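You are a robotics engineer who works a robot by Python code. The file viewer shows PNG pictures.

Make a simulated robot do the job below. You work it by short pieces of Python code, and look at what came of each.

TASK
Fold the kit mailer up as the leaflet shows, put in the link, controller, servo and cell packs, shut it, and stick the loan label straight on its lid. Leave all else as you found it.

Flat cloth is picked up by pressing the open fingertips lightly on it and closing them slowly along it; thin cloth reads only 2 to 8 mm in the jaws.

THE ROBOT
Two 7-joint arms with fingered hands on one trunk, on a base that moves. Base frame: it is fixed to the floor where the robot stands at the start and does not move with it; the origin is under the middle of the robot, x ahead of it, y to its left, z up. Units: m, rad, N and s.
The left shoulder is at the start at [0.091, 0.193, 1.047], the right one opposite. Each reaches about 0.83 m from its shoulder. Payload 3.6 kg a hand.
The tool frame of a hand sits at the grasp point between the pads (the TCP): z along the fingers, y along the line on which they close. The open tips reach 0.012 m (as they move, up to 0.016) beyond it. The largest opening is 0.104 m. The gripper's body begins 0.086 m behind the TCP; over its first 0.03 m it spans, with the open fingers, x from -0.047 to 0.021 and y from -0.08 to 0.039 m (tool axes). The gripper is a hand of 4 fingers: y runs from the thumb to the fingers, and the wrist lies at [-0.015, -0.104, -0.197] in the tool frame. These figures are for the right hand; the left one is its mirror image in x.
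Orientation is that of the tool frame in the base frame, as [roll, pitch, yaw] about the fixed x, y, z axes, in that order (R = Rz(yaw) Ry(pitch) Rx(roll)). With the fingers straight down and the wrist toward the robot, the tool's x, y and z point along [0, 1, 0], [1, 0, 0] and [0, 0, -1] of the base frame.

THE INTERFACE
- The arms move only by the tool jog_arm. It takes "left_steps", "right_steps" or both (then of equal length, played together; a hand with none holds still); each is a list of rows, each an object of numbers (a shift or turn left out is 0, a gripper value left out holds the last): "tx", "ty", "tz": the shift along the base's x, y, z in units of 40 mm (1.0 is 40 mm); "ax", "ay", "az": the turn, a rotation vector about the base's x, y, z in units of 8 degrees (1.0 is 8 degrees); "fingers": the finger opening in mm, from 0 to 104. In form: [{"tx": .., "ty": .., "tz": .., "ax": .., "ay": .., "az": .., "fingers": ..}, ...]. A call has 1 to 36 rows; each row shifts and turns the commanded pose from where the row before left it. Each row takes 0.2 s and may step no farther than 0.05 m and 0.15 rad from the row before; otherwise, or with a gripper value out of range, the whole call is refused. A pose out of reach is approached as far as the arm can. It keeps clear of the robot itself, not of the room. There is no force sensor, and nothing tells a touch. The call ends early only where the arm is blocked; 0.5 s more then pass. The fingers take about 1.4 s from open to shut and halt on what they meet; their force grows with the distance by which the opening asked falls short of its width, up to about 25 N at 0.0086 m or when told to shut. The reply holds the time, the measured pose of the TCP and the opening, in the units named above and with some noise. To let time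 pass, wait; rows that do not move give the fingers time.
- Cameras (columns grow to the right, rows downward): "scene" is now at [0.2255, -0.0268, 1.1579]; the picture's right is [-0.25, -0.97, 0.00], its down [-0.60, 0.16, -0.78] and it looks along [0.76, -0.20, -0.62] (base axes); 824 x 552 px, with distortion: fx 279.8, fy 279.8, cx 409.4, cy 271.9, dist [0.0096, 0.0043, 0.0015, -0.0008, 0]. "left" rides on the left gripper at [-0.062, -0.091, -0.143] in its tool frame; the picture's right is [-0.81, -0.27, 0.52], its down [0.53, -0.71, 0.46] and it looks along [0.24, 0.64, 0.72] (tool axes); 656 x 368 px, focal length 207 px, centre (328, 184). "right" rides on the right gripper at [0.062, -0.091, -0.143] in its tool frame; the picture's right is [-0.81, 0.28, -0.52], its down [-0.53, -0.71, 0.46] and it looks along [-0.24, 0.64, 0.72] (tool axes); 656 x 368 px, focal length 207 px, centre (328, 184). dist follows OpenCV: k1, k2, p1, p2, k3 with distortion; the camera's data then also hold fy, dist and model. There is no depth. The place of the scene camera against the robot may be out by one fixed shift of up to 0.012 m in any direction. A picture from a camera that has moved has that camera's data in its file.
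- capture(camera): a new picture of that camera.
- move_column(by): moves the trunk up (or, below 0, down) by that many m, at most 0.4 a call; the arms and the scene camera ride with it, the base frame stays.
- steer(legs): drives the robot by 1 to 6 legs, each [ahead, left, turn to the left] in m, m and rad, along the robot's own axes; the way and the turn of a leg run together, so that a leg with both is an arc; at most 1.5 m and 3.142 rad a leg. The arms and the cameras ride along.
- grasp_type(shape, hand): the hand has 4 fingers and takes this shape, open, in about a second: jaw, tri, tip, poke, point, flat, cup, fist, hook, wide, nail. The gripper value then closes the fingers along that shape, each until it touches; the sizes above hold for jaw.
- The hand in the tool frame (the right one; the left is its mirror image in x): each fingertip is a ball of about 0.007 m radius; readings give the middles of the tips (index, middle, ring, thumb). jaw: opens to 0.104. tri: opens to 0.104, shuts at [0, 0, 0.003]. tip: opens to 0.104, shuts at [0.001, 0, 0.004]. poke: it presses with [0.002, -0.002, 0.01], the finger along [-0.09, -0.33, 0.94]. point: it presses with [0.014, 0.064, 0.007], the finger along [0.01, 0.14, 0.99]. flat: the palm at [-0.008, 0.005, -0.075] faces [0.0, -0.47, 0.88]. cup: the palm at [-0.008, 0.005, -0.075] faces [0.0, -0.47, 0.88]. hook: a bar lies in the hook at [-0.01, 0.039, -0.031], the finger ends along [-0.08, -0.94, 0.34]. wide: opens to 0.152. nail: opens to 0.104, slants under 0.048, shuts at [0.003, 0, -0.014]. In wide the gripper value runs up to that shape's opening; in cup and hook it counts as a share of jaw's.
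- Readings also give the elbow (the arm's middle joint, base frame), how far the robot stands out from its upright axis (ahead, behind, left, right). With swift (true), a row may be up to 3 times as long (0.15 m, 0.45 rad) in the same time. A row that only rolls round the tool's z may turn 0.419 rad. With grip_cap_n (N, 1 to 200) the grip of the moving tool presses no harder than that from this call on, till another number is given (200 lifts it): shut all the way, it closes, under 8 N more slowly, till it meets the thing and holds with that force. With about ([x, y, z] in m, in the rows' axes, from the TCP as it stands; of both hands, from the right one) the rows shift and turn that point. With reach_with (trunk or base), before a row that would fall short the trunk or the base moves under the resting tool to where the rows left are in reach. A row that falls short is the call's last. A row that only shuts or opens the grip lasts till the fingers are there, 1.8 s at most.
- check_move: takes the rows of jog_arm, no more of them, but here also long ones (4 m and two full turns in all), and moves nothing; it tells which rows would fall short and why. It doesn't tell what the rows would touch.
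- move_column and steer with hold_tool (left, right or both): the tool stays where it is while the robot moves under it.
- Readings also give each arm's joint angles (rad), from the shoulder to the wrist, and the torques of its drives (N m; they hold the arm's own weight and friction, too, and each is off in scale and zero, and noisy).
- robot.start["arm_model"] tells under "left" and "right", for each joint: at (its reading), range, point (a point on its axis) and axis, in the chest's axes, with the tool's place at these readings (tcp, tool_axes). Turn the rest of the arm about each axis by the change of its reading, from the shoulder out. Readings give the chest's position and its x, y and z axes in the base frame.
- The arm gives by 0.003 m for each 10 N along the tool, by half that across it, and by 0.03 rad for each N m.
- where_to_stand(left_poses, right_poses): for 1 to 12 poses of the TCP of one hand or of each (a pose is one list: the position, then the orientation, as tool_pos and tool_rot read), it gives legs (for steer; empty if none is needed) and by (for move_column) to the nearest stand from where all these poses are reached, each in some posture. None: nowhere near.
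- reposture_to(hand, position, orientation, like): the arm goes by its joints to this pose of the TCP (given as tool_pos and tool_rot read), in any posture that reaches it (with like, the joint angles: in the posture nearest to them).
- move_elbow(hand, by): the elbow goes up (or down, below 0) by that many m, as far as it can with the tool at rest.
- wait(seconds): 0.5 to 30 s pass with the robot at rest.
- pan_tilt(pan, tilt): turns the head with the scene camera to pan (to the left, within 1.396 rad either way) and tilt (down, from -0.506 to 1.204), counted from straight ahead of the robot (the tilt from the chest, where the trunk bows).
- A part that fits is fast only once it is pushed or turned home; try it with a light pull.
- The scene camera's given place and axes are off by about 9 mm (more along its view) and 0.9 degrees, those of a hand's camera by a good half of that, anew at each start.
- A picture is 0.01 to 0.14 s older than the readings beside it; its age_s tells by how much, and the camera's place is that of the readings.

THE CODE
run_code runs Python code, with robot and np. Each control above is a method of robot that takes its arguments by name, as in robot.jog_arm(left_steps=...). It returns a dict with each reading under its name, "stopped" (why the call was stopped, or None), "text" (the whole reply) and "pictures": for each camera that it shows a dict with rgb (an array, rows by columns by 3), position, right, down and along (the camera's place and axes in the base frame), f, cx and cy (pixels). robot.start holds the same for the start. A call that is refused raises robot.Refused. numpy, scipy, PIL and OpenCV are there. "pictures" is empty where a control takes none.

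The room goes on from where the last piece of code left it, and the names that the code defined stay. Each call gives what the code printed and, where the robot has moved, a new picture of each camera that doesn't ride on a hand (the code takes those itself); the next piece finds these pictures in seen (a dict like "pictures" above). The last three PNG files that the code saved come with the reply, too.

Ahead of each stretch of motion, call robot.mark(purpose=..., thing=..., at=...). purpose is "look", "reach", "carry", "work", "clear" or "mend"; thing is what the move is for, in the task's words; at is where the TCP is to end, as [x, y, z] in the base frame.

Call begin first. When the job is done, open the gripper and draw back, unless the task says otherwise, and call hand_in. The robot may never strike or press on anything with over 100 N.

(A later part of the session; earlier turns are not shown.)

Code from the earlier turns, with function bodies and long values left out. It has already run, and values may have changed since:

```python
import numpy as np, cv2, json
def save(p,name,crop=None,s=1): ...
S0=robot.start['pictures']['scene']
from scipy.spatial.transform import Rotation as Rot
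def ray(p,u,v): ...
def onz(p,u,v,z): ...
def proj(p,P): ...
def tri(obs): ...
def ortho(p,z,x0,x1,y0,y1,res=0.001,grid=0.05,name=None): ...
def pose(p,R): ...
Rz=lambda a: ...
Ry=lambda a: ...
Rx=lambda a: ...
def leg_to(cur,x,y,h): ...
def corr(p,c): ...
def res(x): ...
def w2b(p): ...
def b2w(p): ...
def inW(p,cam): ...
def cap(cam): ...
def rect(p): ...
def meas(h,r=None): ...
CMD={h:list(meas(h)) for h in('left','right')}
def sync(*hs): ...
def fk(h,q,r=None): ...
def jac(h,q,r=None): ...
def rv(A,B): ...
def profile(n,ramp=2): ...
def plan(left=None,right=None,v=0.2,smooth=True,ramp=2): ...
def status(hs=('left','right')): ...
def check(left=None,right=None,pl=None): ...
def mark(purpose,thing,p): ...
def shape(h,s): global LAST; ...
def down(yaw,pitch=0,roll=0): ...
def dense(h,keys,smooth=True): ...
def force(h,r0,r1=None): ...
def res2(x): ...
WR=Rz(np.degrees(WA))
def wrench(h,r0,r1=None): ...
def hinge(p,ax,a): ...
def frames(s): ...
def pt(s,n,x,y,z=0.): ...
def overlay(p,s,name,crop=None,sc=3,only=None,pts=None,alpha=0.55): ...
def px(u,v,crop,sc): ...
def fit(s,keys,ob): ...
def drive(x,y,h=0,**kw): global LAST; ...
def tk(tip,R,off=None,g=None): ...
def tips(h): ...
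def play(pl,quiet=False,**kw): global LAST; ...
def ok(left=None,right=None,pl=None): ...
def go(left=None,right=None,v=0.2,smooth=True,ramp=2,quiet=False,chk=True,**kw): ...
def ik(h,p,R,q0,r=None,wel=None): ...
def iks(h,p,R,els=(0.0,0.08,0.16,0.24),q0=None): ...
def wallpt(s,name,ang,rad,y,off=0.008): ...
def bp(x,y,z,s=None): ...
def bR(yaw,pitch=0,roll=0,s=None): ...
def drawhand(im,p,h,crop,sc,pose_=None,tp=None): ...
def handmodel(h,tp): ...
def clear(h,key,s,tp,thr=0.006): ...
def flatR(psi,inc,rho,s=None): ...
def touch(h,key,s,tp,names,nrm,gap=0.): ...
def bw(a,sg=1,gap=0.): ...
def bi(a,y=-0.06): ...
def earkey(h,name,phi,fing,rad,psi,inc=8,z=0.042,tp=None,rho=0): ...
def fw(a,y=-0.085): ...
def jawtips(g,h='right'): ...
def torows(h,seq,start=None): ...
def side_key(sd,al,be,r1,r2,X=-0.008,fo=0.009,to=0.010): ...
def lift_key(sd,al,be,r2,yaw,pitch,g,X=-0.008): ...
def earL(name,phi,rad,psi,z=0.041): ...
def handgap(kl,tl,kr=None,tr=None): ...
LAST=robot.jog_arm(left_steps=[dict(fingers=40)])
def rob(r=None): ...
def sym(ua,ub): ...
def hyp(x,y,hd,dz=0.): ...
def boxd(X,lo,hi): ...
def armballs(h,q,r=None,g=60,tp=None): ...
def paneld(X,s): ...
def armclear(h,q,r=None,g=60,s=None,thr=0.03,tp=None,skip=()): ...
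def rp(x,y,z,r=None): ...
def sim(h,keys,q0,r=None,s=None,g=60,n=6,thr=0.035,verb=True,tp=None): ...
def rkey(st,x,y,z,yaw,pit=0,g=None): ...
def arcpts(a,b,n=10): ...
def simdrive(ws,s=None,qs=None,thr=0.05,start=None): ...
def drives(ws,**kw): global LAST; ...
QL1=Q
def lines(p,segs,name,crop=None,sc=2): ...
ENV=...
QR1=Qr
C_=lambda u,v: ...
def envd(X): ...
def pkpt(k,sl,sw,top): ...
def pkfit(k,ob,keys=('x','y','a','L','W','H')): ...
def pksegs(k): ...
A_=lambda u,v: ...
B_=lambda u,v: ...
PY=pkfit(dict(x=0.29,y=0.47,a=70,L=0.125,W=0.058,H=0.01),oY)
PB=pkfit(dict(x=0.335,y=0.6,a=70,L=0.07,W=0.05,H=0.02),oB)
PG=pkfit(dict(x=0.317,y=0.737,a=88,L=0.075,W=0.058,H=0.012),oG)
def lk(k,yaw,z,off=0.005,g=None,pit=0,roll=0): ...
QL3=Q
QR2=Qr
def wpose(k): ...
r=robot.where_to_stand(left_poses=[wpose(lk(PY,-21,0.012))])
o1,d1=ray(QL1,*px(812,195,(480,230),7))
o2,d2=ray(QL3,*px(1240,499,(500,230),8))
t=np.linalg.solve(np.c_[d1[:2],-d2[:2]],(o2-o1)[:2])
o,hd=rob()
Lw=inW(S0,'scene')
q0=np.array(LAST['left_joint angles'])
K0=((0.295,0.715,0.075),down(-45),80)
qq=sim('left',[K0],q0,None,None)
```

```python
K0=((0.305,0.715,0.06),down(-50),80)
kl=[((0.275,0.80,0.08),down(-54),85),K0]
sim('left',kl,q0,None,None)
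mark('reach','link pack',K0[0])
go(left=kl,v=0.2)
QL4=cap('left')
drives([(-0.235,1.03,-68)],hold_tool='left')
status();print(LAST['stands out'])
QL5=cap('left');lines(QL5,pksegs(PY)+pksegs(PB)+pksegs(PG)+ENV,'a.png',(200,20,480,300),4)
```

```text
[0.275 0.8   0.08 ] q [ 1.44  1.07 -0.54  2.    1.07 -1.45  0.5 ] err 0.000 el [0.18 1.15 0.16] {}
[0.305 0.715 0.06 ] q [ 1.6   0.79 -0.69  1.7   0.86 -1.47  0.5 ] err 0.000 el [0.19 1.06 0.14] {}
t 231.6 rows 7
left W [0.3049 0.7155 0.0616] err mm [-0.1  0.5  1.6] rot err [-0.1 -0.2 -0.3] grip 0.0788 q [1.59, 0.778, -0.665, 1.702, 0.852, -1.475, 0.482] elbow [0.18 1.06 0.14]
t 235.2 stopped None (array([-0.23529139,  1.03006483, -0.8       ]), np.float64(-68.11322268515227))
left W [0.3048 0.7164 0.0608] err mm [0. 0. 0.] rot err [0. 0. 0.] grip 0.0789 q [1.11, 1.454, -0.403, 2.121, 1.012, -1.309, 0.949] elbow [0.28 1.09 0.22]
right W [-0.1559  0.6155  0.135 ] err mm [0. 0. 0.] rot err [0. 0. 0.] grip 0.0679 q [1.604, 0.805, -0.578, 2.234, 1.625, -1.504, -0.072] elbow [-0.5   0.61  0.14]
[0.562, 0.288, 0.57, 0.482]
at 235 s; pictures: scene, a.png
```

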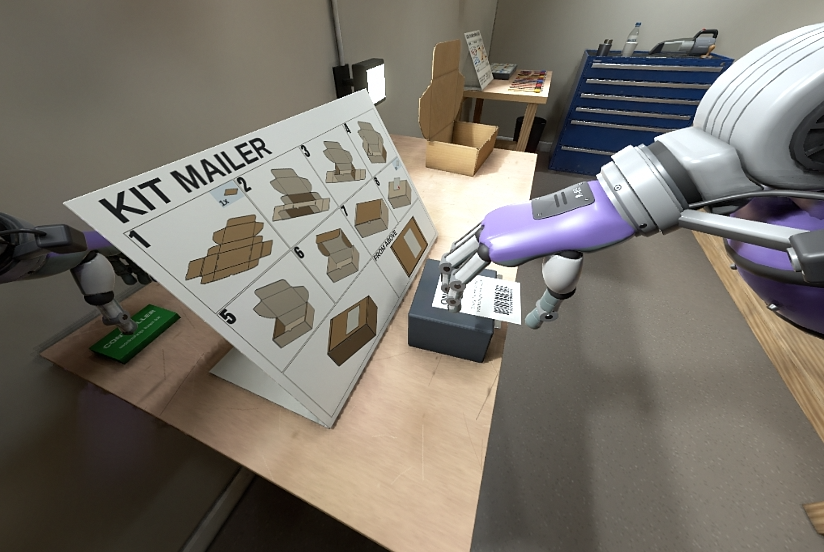

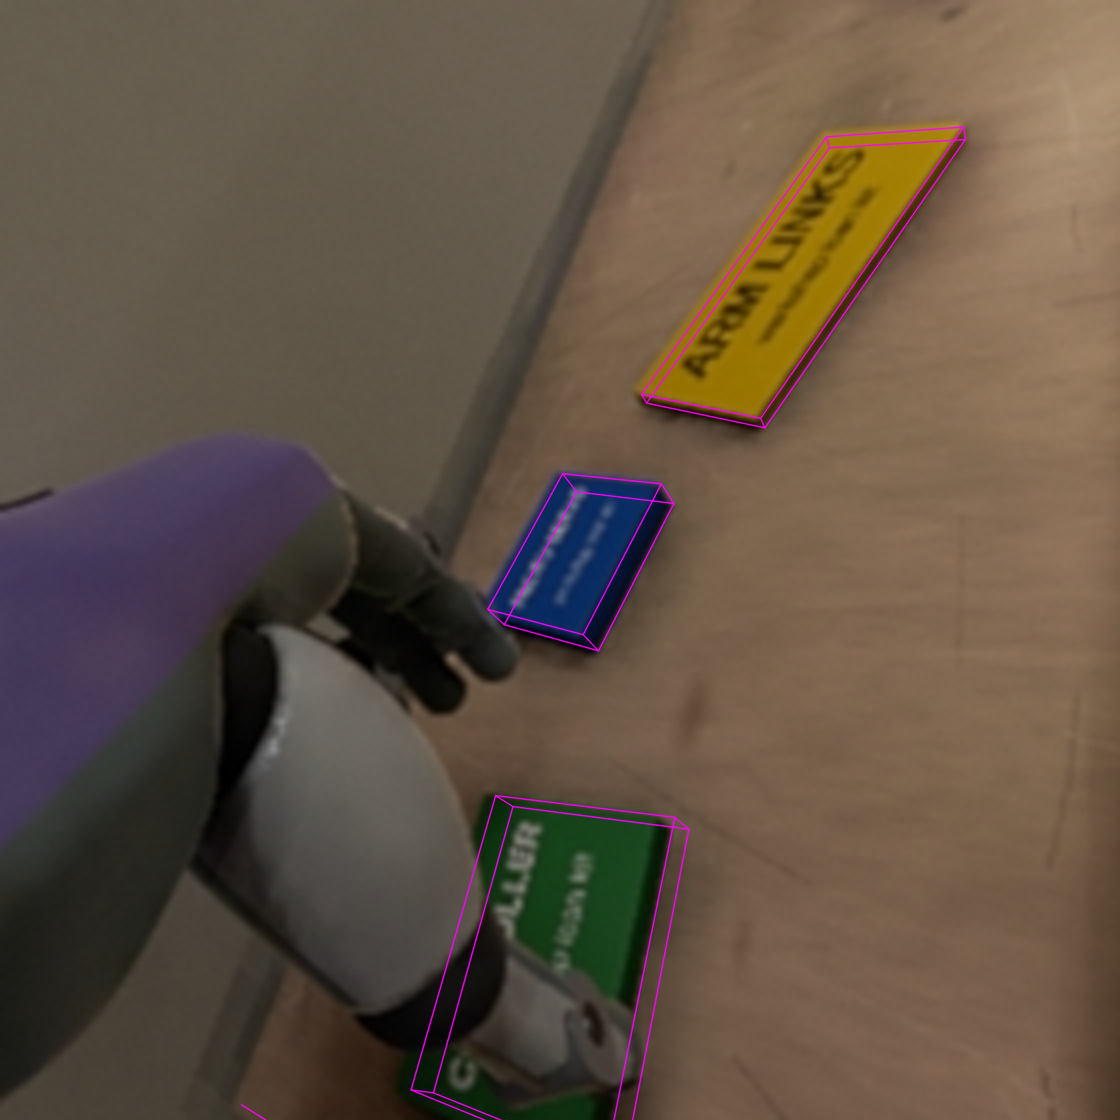

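```python
PS4=cap('scene')
A_=lambda u,v:(QL5,*px(u,v,(200,20),4))
oY5=[((1,-1,1),A_(635,392)),((1,1,1),A_(760,418)),((1,1,0),A_(765,429)),((-1,-1,1),A_(824,133)),((-1,1,1),A_(962,124))]
oB5=[((1,1,1),A_(583,636)),((1,1,0),A_(598,652)),((-1,-1,1),A_(558,472)),((-1,1,1),A_(659,482)),((-1,1,0),A_(673,502))]
PY=pkfit(PY,oY5);PB=pkfit(PB,oB5)
oG5=[((-1,-1,1),A_(486,795)),((-1,1,1),A_(658,819)),((1,-1,1),A_(397,1087)),((-1,1,0),A_(675,830))]
PG=pkfit(PG,oG5,keys=('x','y','a','L','W'))
def circ(c,r,p):
    u=np.array(p['right']);v=np.array(p['down']);return [c+r*(np.cos(a)*u+np.sin(a)*v) for a in np.linspace(0,2*np.pi,13)]
lines(QL5,pksegs(PY)+pksegs(PB)+pksegs(PG)+[circ(t,0.007,QL5) for t in tips('left')],'a.png',(270,120,400,330),6)
lines(PS4,pksegs(PG)+[circ(t,0.007,PS4) for t in tips('left')],'b.png',(70,240,200,380),7)
print(LAST['left_fingertips'])
```

```text
{'x': 0.3048, 'y': 0.4883, 'a': 69.2114, 'L': 0.1295, 'W': 0.0547, 'H': 0.0061} [0.4, 0.2, -0.3, -0.2, -0.1, 0.1, -0.4, 0.2, 0.4, -0.2]
{'x': 0.3555, 'y': 0.6115, 'a': 79.6286, 'L': 0.0596, 'W': 0.0444, 'H': 0.0114} [-0.2, -0.1, 0.0, 0.0, -0.0, 0.2, 0.2, -0.1, -0.1, -0.0]
{'x': 0.325, 'y': 0.7407, 'a': 92.5756, 'L': 0.0832, 'W': 0.0582} [-0.0, -0.1, 0.3, -0.1, 0.0, 0.0, -0.3, 0.1]
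[[-0.0061, 0.0472, 0.0034], [0.0106, 0.0472, 0.0035], [0.0274, 0.0476, 0.0014], [-0.0001, -0.0481, 0.0032]]
at 235 s; pictures: a.png, b.png
```

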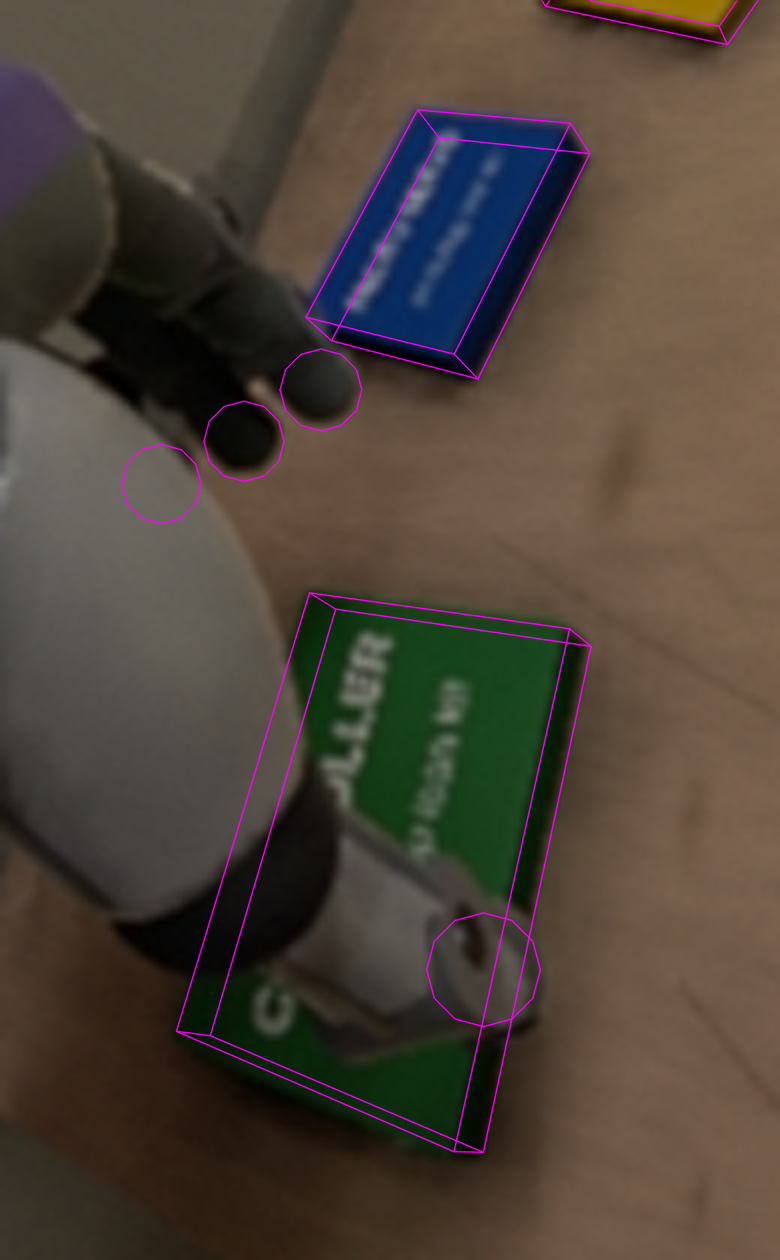

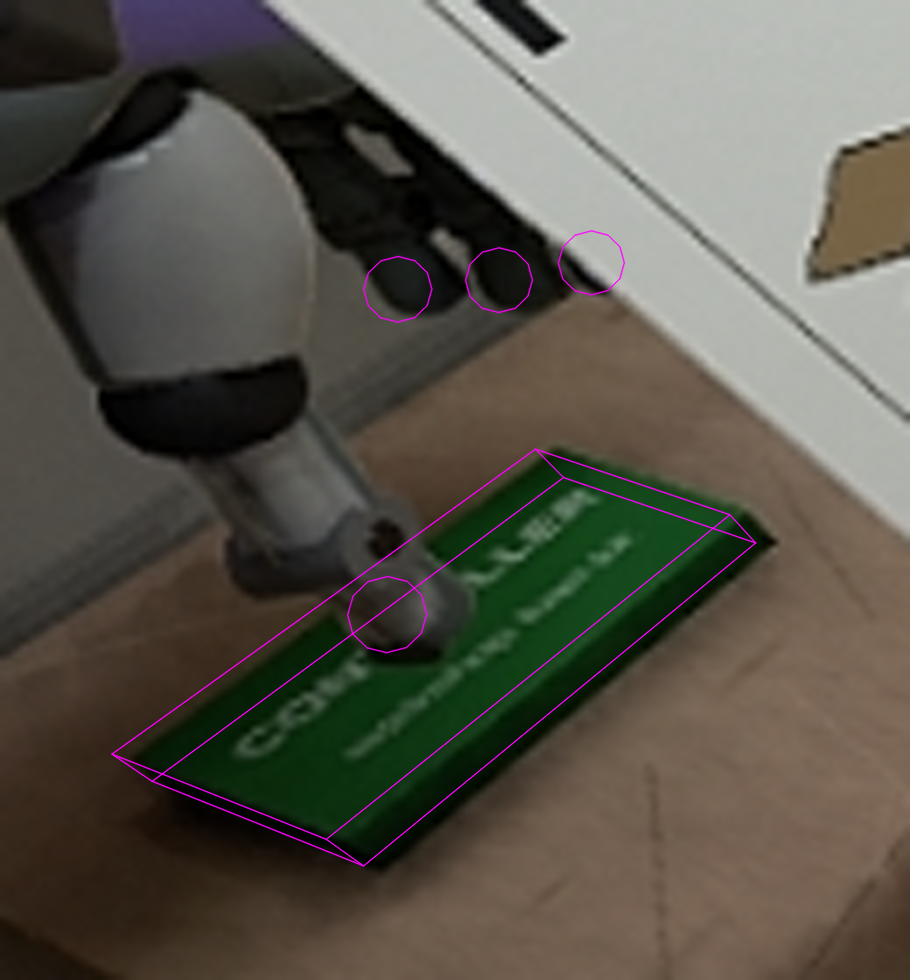

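```python
q0=np.array(LAST['left_joint angles'])
yY=PY['a']-90
kl=[((0.315,0.61,0.045),down(-36),74),lk(PY,yY,0.034,g=72),lk(PY,yY,0.0105,g=72)]
sim('left',kl,q0,None,None)
mark('reach','link pack',kl[-1][0])
go(left=kl[:2],v=0.16,ramp=3)
print(armclear('left',np.array(LAST['left_joint angles']),g=72,thr=0.04))
Q=cap('left');lines(Q,pksegs(PY)+[circ(t,0.007,Q) for t in tips('left')],'a.png',(230,100,450,340),4)
```

```text
[0.315 0.61  0.045] q [ 1.48  0.94 -0.62  1.77  0.65 -1.64  0.99] err 0.000 el [0.26 0.95 0.14] {}
[0.303 0.484 0.034] q [ 1.78  0.48 -0.8   1.14  0.37 -1.64  1.12] err 0.000 el [0.2  0.81 0.16] {'leaflet:egg': 22}
[0.303 0.484 0.01 ] q [ 1.74  0.48 -0.81  1.13  0.36 -1.6   1.14] err 0.000 el [0.19 0.82 0.15] {'leaflet:egg': 24}
t 237.8 rows 11
left W [0.3038 0.4849 0.0347] err mm [0.8 1.2 0.7] rot err [ 0.1  0.1 -0. ] grip 0.0712 q [1.765, 0.461, -0.749, 1.133, 0.33, -1.644, 1.089] elbow [0.19 0.81 0.15]
['leaflet:egg 22']
at 238 s; pictures: scene, a.png
```

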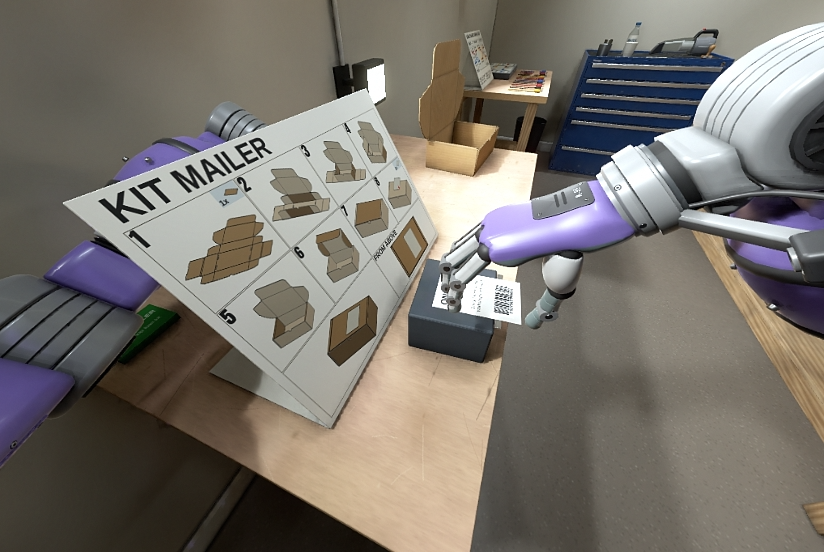

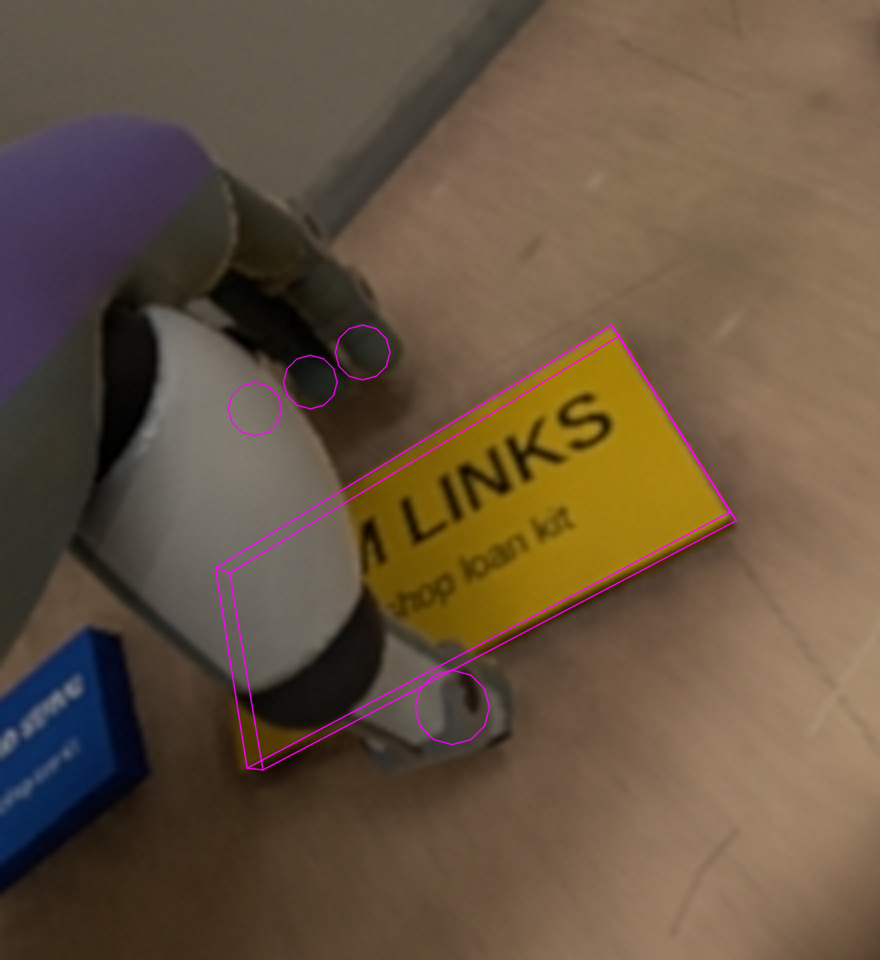

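```python
go(left=[kl[-1]],v=0.08)
print(LAST['left_fingertips'],[t.round(4) for t in tips('left')])
go(left=[(CMD['left'][0],CMD['left'][1],40)],grip_cap_n=14)
print(LAST['left_fingertips'],[t.round(4) for t in tips('left')])
Q=cap('left');lines(Q,pksegs(PY)+[circ(t,0.007,Q) for t in tips('left')],'a.png',(230,100,450,340),4)
```

```text
t 238.7 rows 2
left W [0.3033 0.4842 0.0119] err mm [0.3 0.5 1.4] rot err [-0.2 -0.1 -0.1] grip 0.0715 q [1.735, 0.471, -0.785, 1.127, 0.339, -1.599, 1.126] elbow [0.19 0.82 0.14]
[[-0.0058, 0.043, 0.0039], [0.0108, 0.0444, 0.0039], [0.0271, 0.0445, 0.0009], [0.0004, -0.045, 0.0031]] [array([0.3414, 0.4634, 0.0081]), array([0.3487, 0.4784, 0.0081]), array([0.3546, 0.4936, 0.011 ]), array([0.2614, 0.5006, 0.0087])]
t 239.6 rows 1
left W [0.3033 0.4843 0.0117] err mm [0.3 0.6 1.2] rot err [-0.2 -0.1 -0.2] grip 0.0511 q [1.735, 0.471, -0.785, 1.129, 0.34, -1.599, 1.126] elbow [0.19 0.82 0.14]
[[-0.0061, 0.032, 0.0035], [0.0106, 0.0334, 0.0041], [0.0285, 0.0311, 0.0007], [-0.0009, -0.0327, 0.003]] [array([0.331 , 0.4671, 0.0083]), array([0.3383, 0.4822, 0.0077]), array([0.3426, 0.4997, 0.011 ]), array([0.2725, 0.4951, 0.0086])]
at 240 s; pictures: scene, a.png
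```

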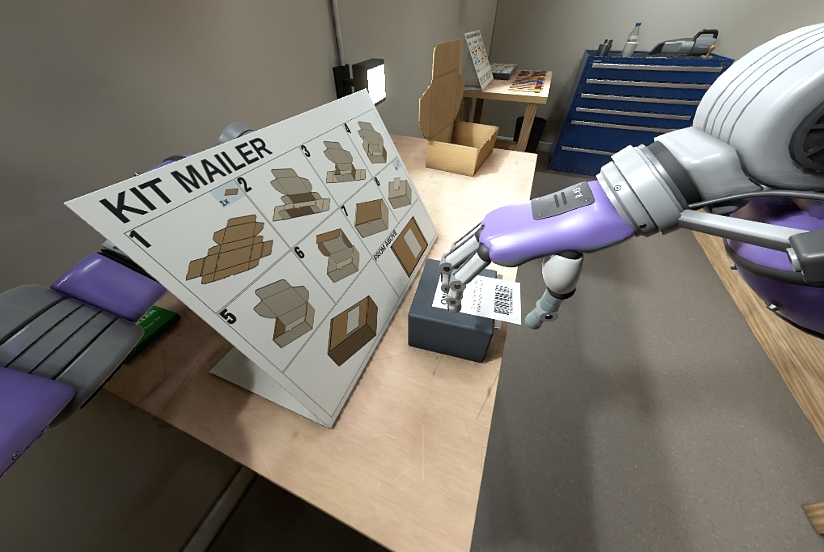

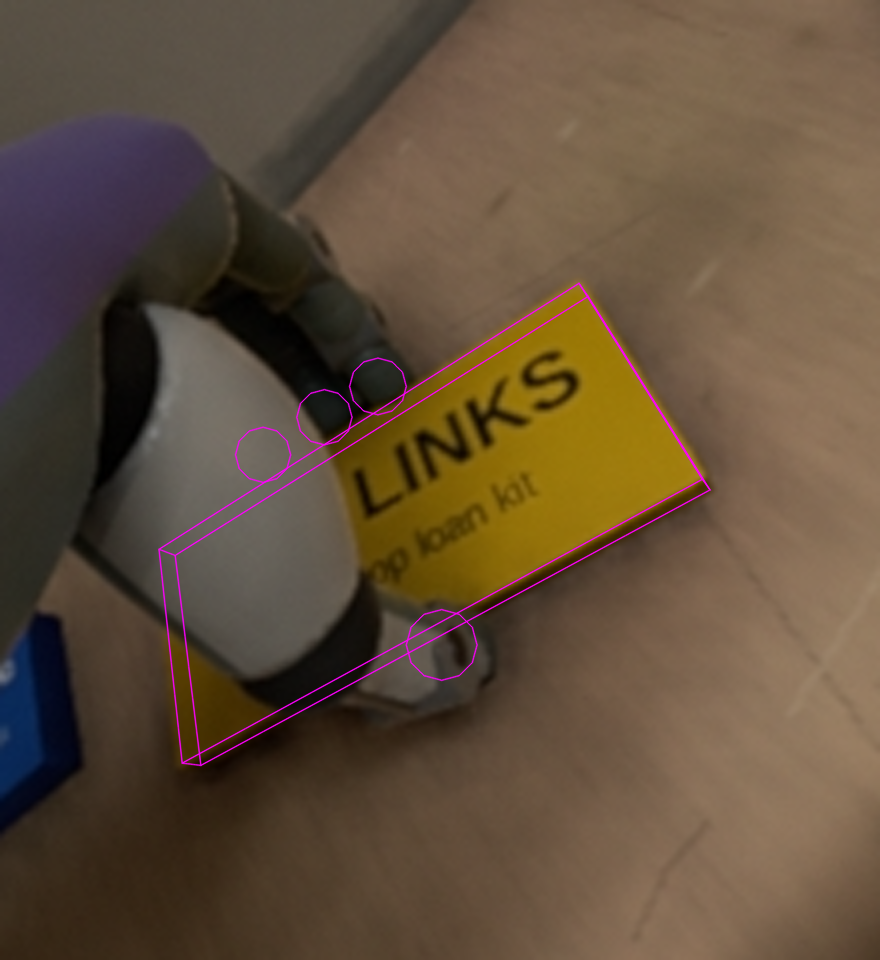

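```python
def held(k,h,ref):
    # pack k as it was when the hand stood at ref -> corner points now
    p_,R_=meas(h);return [[R_@ref[1].T@(x-ref[0])+p_ for x in sg] for sg in pksegs(k)]
REF=meas('left')
mark('carry','link pack',lk(PG,PG['a']-90,0.022)[0])
go(left=[CMD['left'][0]+[0.002,0.004,0.028]],v=0.07)
Q=cap('left');lines(Q,held(PY,'left',REF),'a.png',(230,100,450,340),4)
print(LAST['left_fingertips'])
```

```text
t 240.9 rows 4
left W [0.3055 0.4869 0.0392] err mm [ 0.4 -0.8  0.7] rot err [-0.2  0.  -0.2] grip 0.0488 q [1.772, 0.483, -0.766, 1.154, 0.353, -1.651, 1.096] elbow [0.19 0.82 0.16]
[[-0.0061, 0.032, 0.0035], [0.0112, 0.033, 0.0048], [0.0284, 0.0293, 0.0003], [0.0001, -0.0325, 0.0028]]
at 241 s; pictures: scene, a.png
```

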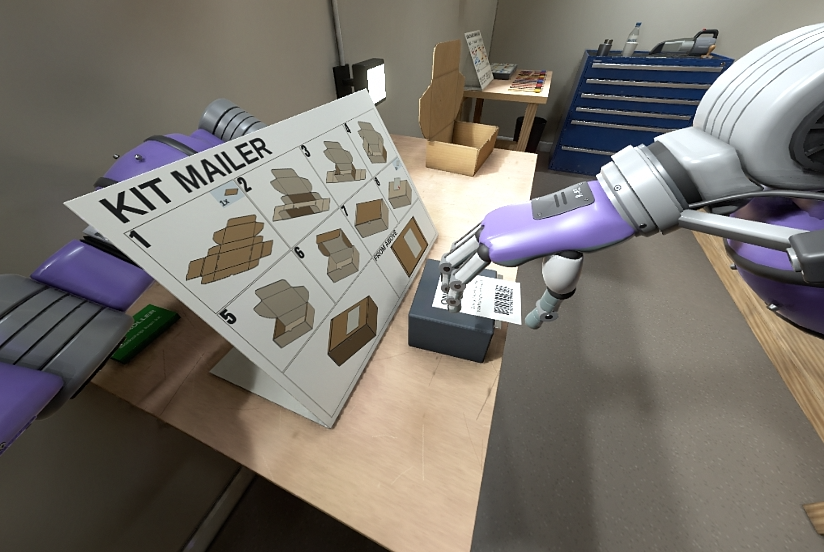

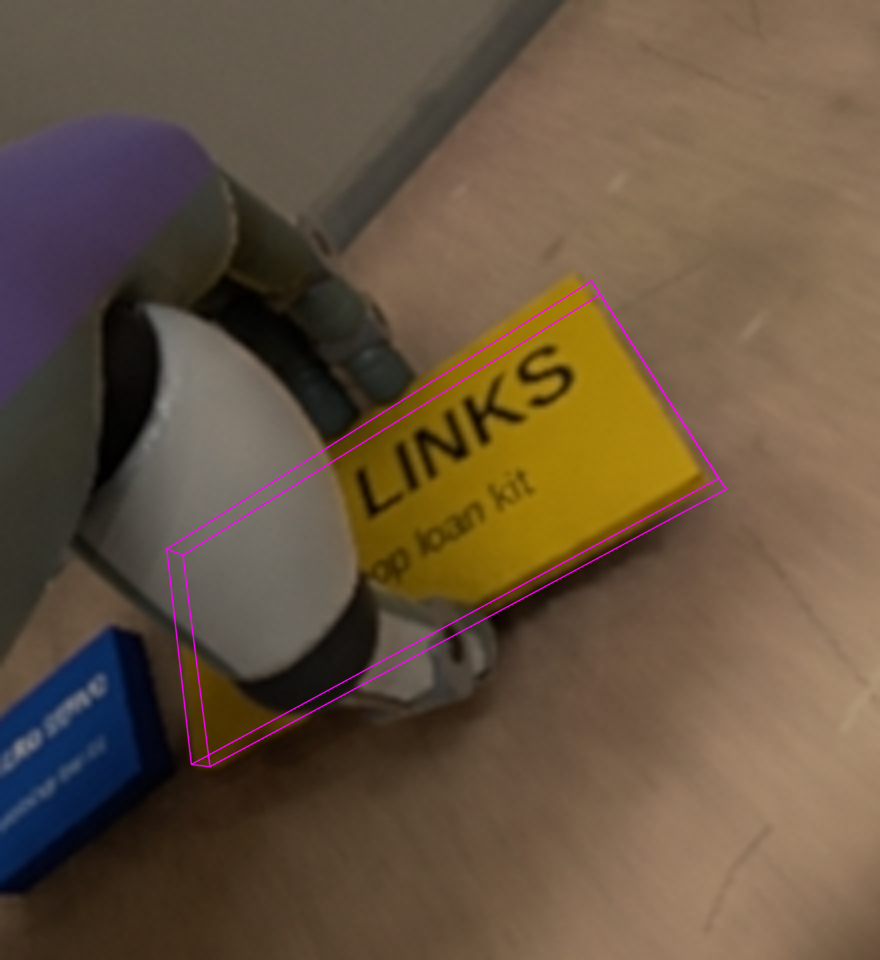

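```python
yG=PG['a']-90
kl=[((0.308,0.61,0.042),down(-13),None),lk(PG,yG,0.036),lk(PG,yG,0.0225)]
sim('left',kl,LAST['left_joint angles'],None,None,g=50)
go(left=kl,v=0.13,ramp=3)
print(LAST['left_fingertips'])
Q=cap('left');PYs=dict(PY,x=PG['x'],y=PG['y'],a=PG['a'],z=0.010);lines(Q,pksegs(PYs)+pksegs(PG),'a.png',(230,100,450,340),4)
P=cap('scene');lines(P,pksegs(PYs)+pksegs(PG),'b.png',(40,240,220,400),6)
```

```text
[0.308 0.61  0.042] q [ 1.52  0.78 -0.63  1.72  0.44 -1.93  1.29] err 0.000 el [0.24 0.91 0.12] {'leaflet:egg': 27, 'leaflet:wrist': 26}
[0.325 0.736 0.036] q [ 1.32  1.15 -0.59  2.04  0.68 -2.01  1.68] err 0.000 el [0.28 1.02 0.16] {'leaflet:wrist': 27}
[0.325 0.736 0.022] q [ 1.29  1.15 -0.6   2.03  0.67 -1.98  1.69] err 0.000 el [0.28 1.02 0.16] {}
t 244.1 rows 14
left W [0.3264 0.7371 0.0242] err mm [1.2 1.4 1.7] rot err [-0.1 -0.   0.3] grip 0.0396 q [1.3, 1.154, -0.606, 2.026, 0.668, -1.972, 1.696] elbow [0.28 1.02 0.16]
[[-0.0067, 0.0268, 0.0043], [0.0112, 0.0274, 0.0034], [0.0285, 0.0286, 0.0014], [-0.0001, -0.0274, 0.0034]]
at 244 s; pictures: scene, a.png, b.png
```

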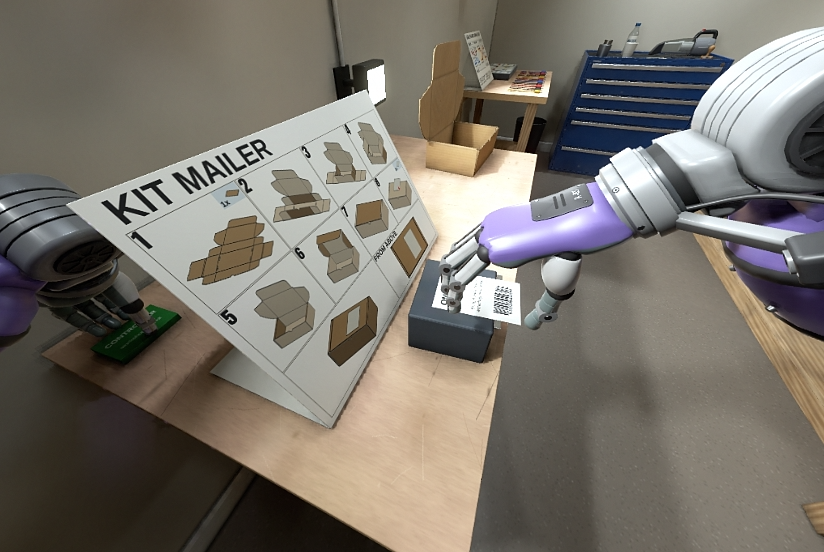

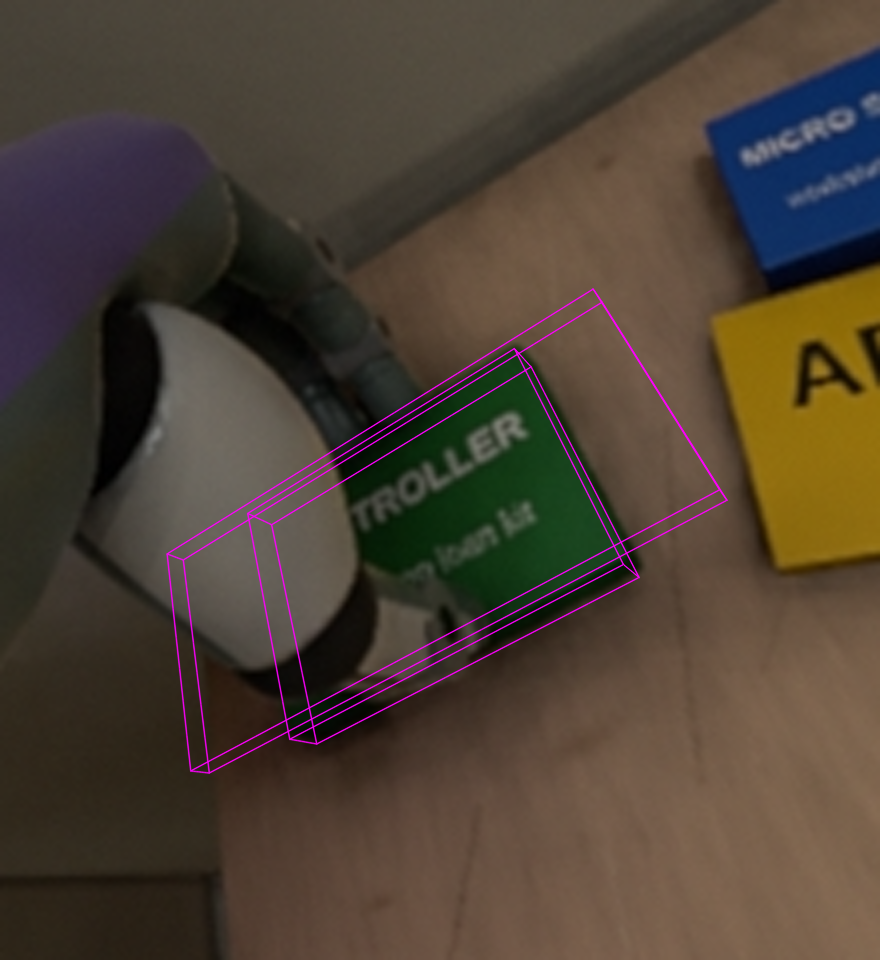

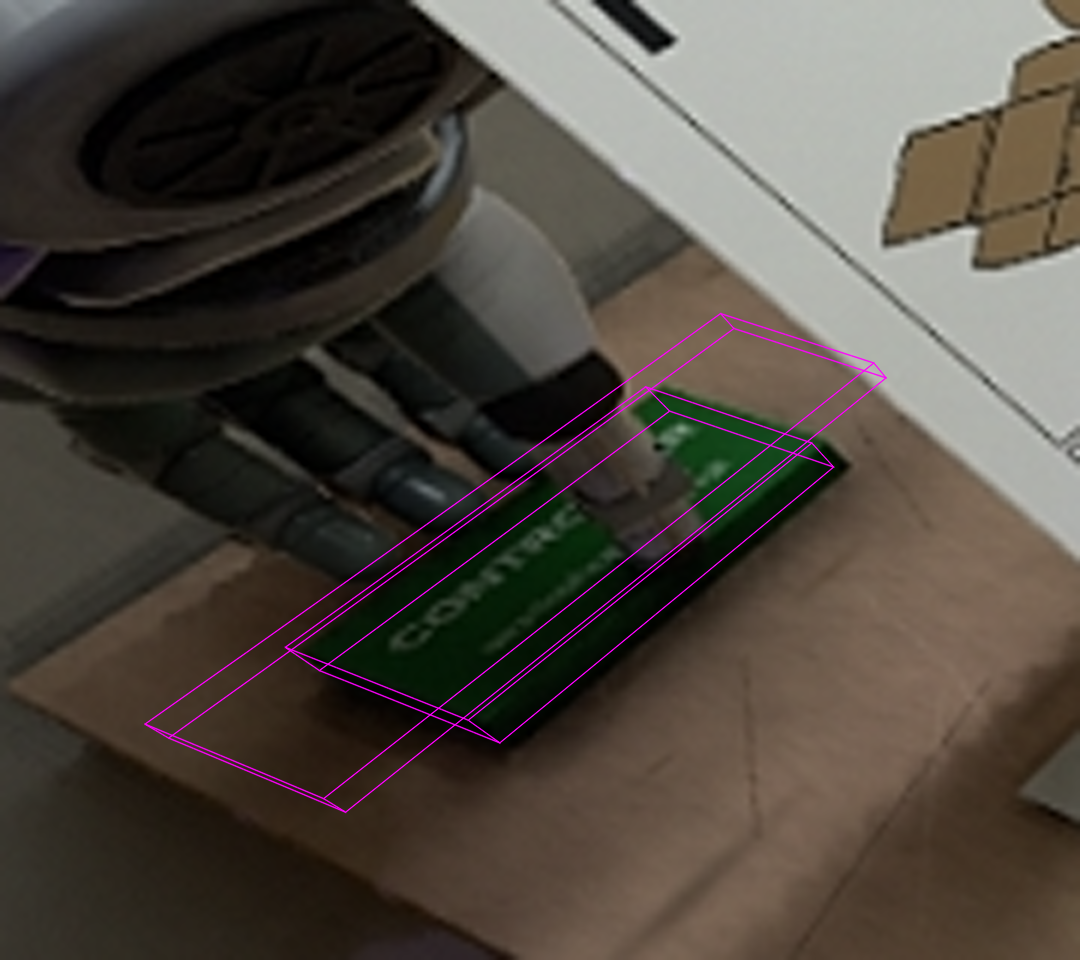

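```python
QL6=Q;save(Q,'a.png',(380,60,656,290),4.5)
```

```text
at 244 s; pictures: a.png
```

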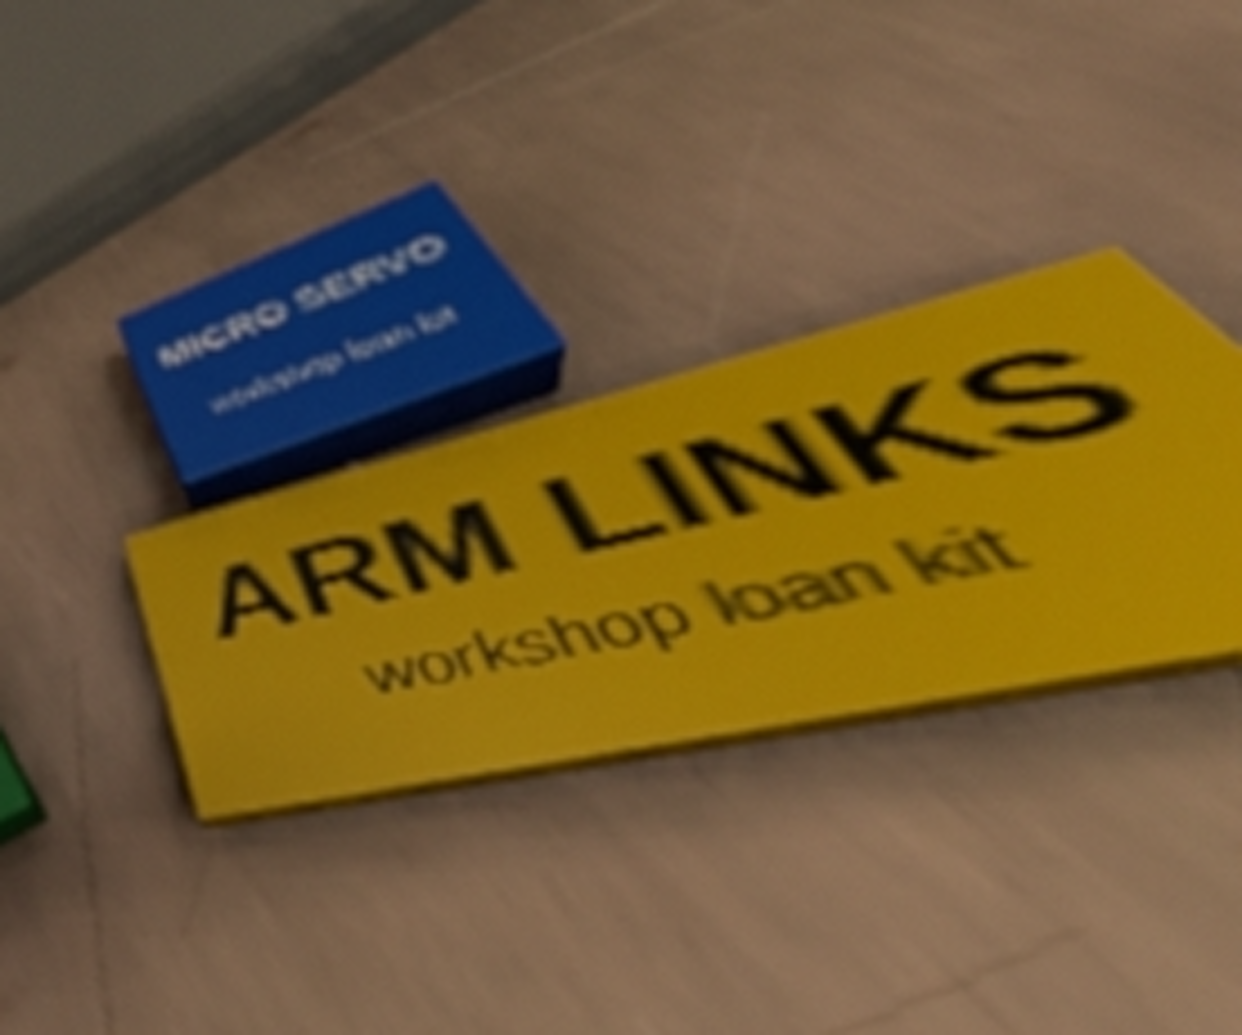

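```python
A_=lambda u,v:(QL6,*px(u,v,(380,60),4.5))
PY=pkfit(dict(PY,x=0.3,y=0.59,a=75),[((1,-1,1),A_(125,538)),((1,1,1),A_(198,817)),((-1,-1,1),A_(1116,246))],keys=('x','y','a'))
PB2=pkfit(PB,[((1,-1,1),A_(118,322)),((1,1,1),A_(183,486)),((-1,-1,1),A_(434,181)),((-1,1,1),A_(566,345)),((-1,1,0),A_(559,390))])
for k in(PY,PB2,PG): print([pkpt(k,a,b,0)[:2].round(4).tolist() for a,b in[(1,1),(1,-1),(-1,-1),(-1,1)]])
```

```text
{'x': 0.2966, 'y': 0.6028, 'a': 74.8446} [0.5, -0.5, 0.7, -0.3, -0.5, 1.0]
{'x': 0.3563, 'y': 0.6117, 'a': 78.806, 'L': 0.0597, 'W': 0.0446, 'H': 0.012} [-0.4, -0.0, 0.2, -0.3, 0.1, 0.1, 0.1, 0.2, -0.1, -0.0]
[[0.2871, 0.6725], [0.3399, 0.6582], [0.306, 0.5332], [0.2532, 0.5475]]
[[0.3402, 0.6453], [0.3839, 0.6366], [0.3724, 0.578], [0.3286, 0.5867]]
[[0.294, 0.7809], [0.3522, 0.7835], [0.356, 0.7004], [0.2978, 0.6978]]
at 244 s; pictures: none, as the robot has not moved
```

```python
PB=PB2;yB=PB['a']-180
kl=[((0.322,0.70,0.052),down(-45,0,4),60),lk(PB,yB,0.042,off=0.001,g=80,roll=8)]
sim('left',kl,LAST['left_joint angles'],None,None)
mark('mend','servo pack',lk(PB,yB,0.012,off=0.001)[0])
go(left=kl,v=0.2,ramp=2)
shape('left','tri');status(['left']);print(LAST['left_fingertips'])
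Q=cap('left');lines(Q,pksegs(PB)+pksegs(PY)+[circ(t,0.007,Q) for t in tips('left')],'a.png',(230,100,450,340),4)
```

```text
[0.322 0.7   0.052] q [ 1.31  1.31 -0.58  2.03  0.88 -1.47  0.95] err 0.000 el [0.28 1.06 0.19] {'wall:M3': 32, 'wall:R3': 30}
[0.355 0.612 0.042] q [ 1.51  1.05 -0.6   1.44  1.34 -1.23 -0.46] err 0.000 el [0.28 0.98 0.17] {'wall:R2': 30, 'wall:R1': 32, 'wall:wrist': 10}
t 248.3 rows 18
left W [0.3558 0.6115 0.0415] err mm [ 0.5 -0.3 -0.5] rot err [-0.1 -0.2  0.1] grip 0.0802 q [1.52, 1.07, -0.625, 1.44, 1.358, -1.21, -0.461] elbow [0.28 0.98 0.17]
left tri [[-0.0088, 0.0557, 0.0038], [0.0092, 0.0592, 0.004], [0.026, -0.0064, -0.0518], [-0.0001, -0.0588, 0.0016]] 0.1024
left W [0.3556 0.6113 0.0417] err mm [ 0.3 -0.5 -0.3] rot err [ 0.1 -0.1  0. ] grip 0.1024 q [1.524, 1.066, -0.627, 1.438, 1.356, -1.213, -0.457] elbow [0.28 0.98 0.17]
[[-0.0088, 0.0557, 0.0038], [0.0092, 0.0592, 0.004], [0.026, -0.0064, -0.0518], [-0.0001, -0.0588, 0.0016]]
at 249 s; pictures: scene, a.png
```

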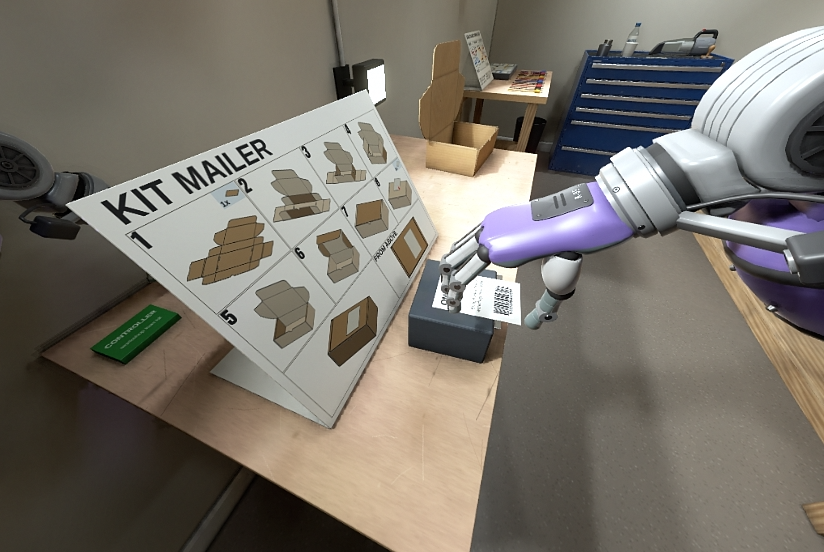

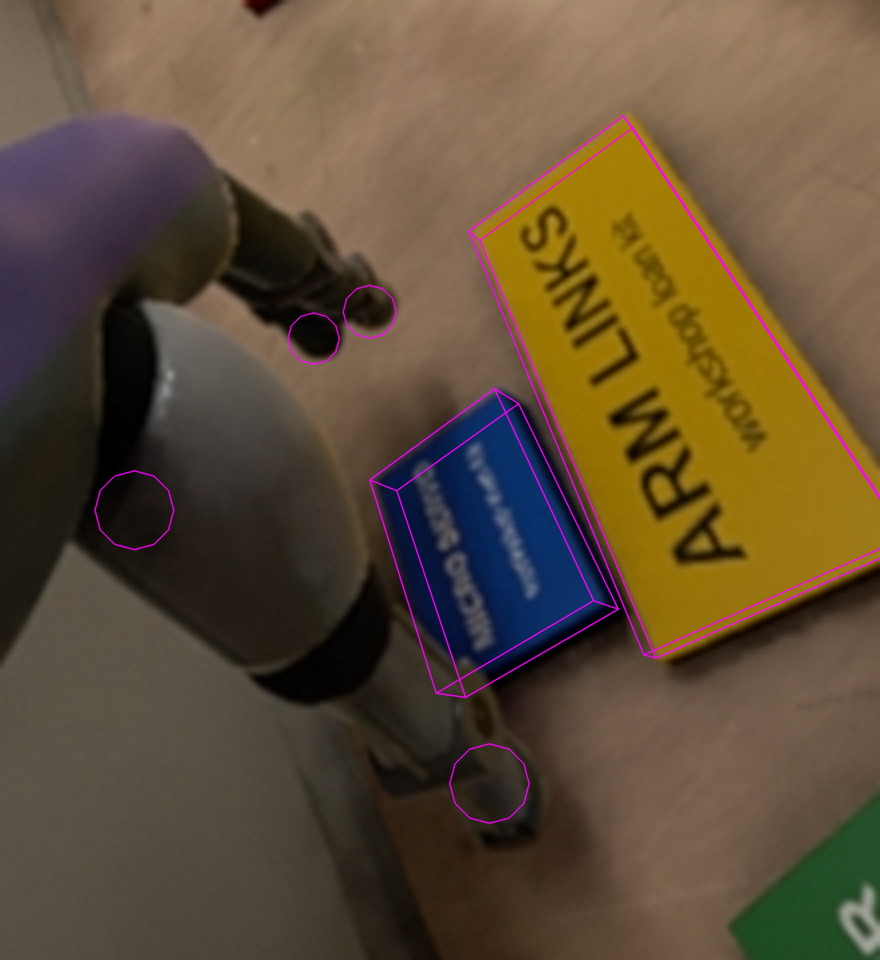

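```python
mark('reach','servo pack',lk(PB,yB,0.0125,off=0.0)[0])
go(left=[lk(PB,yB,0.0125,off=0.001,g=80,roll=8)],v=0.07)
go(left=[(CMD['left'][0],CMD['left'][1],48)],grip_cap_n=10)
print(LAST['left_fingertips']);REF=meas('left')
assert 0.054<LAST['left_grip_width']<0.062
yG2=PG['a']-180
kl=[(CMD['left'][0]+[-0.002,0,0.026],CMD['left'][1]),lk(PG,yG2,0.038,off=0.001,roll=8),lk(PG,yG2,0.0235,off=0.001,roll=8)]
sim('left',kl,LAST['left_joint angles'],None,None)
mark('carry','servo pack',kl[-1][0])
go(left=kl,v=0.11,ramp=2)
print(LAST['left_fingertips'])
Q=cap('left');PBs=dict(PB,x=PG['x'],y=PG['y'],a=PG['a'],z=0.010);lines(Q,pksegs(PBs)+pksegs(PG),'a.png',(230,100,450,340),4)
P=cap('scene');lines(P,pksegs(PBs)+pksegs(PG),'b.png',(40,240,220,400),6)
```

```text
t 250.5 rows 4
left W [0.3561 0.6118 0.0129] err mm [ 0.9 -0.1  0.4] rot err [ 0.1 -0.1  0. ] grip 0.0805 q [1.461, 1.061, -0.628, 1.426, 1.349, -1.15, -0.478] elbow [0.27 0.99 0.16]
t 251.8 rows 1
left W [0.356  0.6116 0.0133] err mm [ 0.7 -0.3  0.8] rot err [-0.  -0.1  0. ] grip 0.0545 q [1.461, 1.061, -0.628, 1.428, 1.349, -1.148, -0.478] elbow [0.28 0.99 0.16]
[[-0.0089, 0.0341, 0.0043], [0.008, 0.035, 0.0034], [0.0246, -0.0073, -0.0612], [0.0001, -0.034, 0.0033]]
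[0.353 0.612 0.038] q [ 1.51  1.07 -0.62  1.45  1.35 -1.21 -0.45] err 0.000 el [0.28 0.98 0.17] {'wall:wrist': 10}
[0.324 0.741 0.038] q [ 1.19  1.69 -0.7   2.    1.43 -0.77  0.06] err 0.000 el [0.27 1.13 0.28] {'wall:wrist': 21}
[0.324 0.741 0.024] q [ 1.17  1.68 -0.73  2.    1.4  -0.74  0.07] err 0.000 el [0.27 1.13 0.28] {}
t 254.4 rows 11
left W [0.3252 0.7413 0.026 ] err mm [1.2 0.7 2.5] rot err [-0.1 -0.   0.1] grip 0.0544 q [1.066, 1.702, -0.639, 1.998, 1.415, -0.714, 0.073] elbow [0.27 1.13 0.28]
[[-0.0088, 0.0337, 0.0042], [0.0089, 0.0343, 0.003], [0.0251, -0.0039, -0.065], [0.0005, -0.0365, 0.0031]]
at 254 s; pictures: scene, a.png, b.png
```

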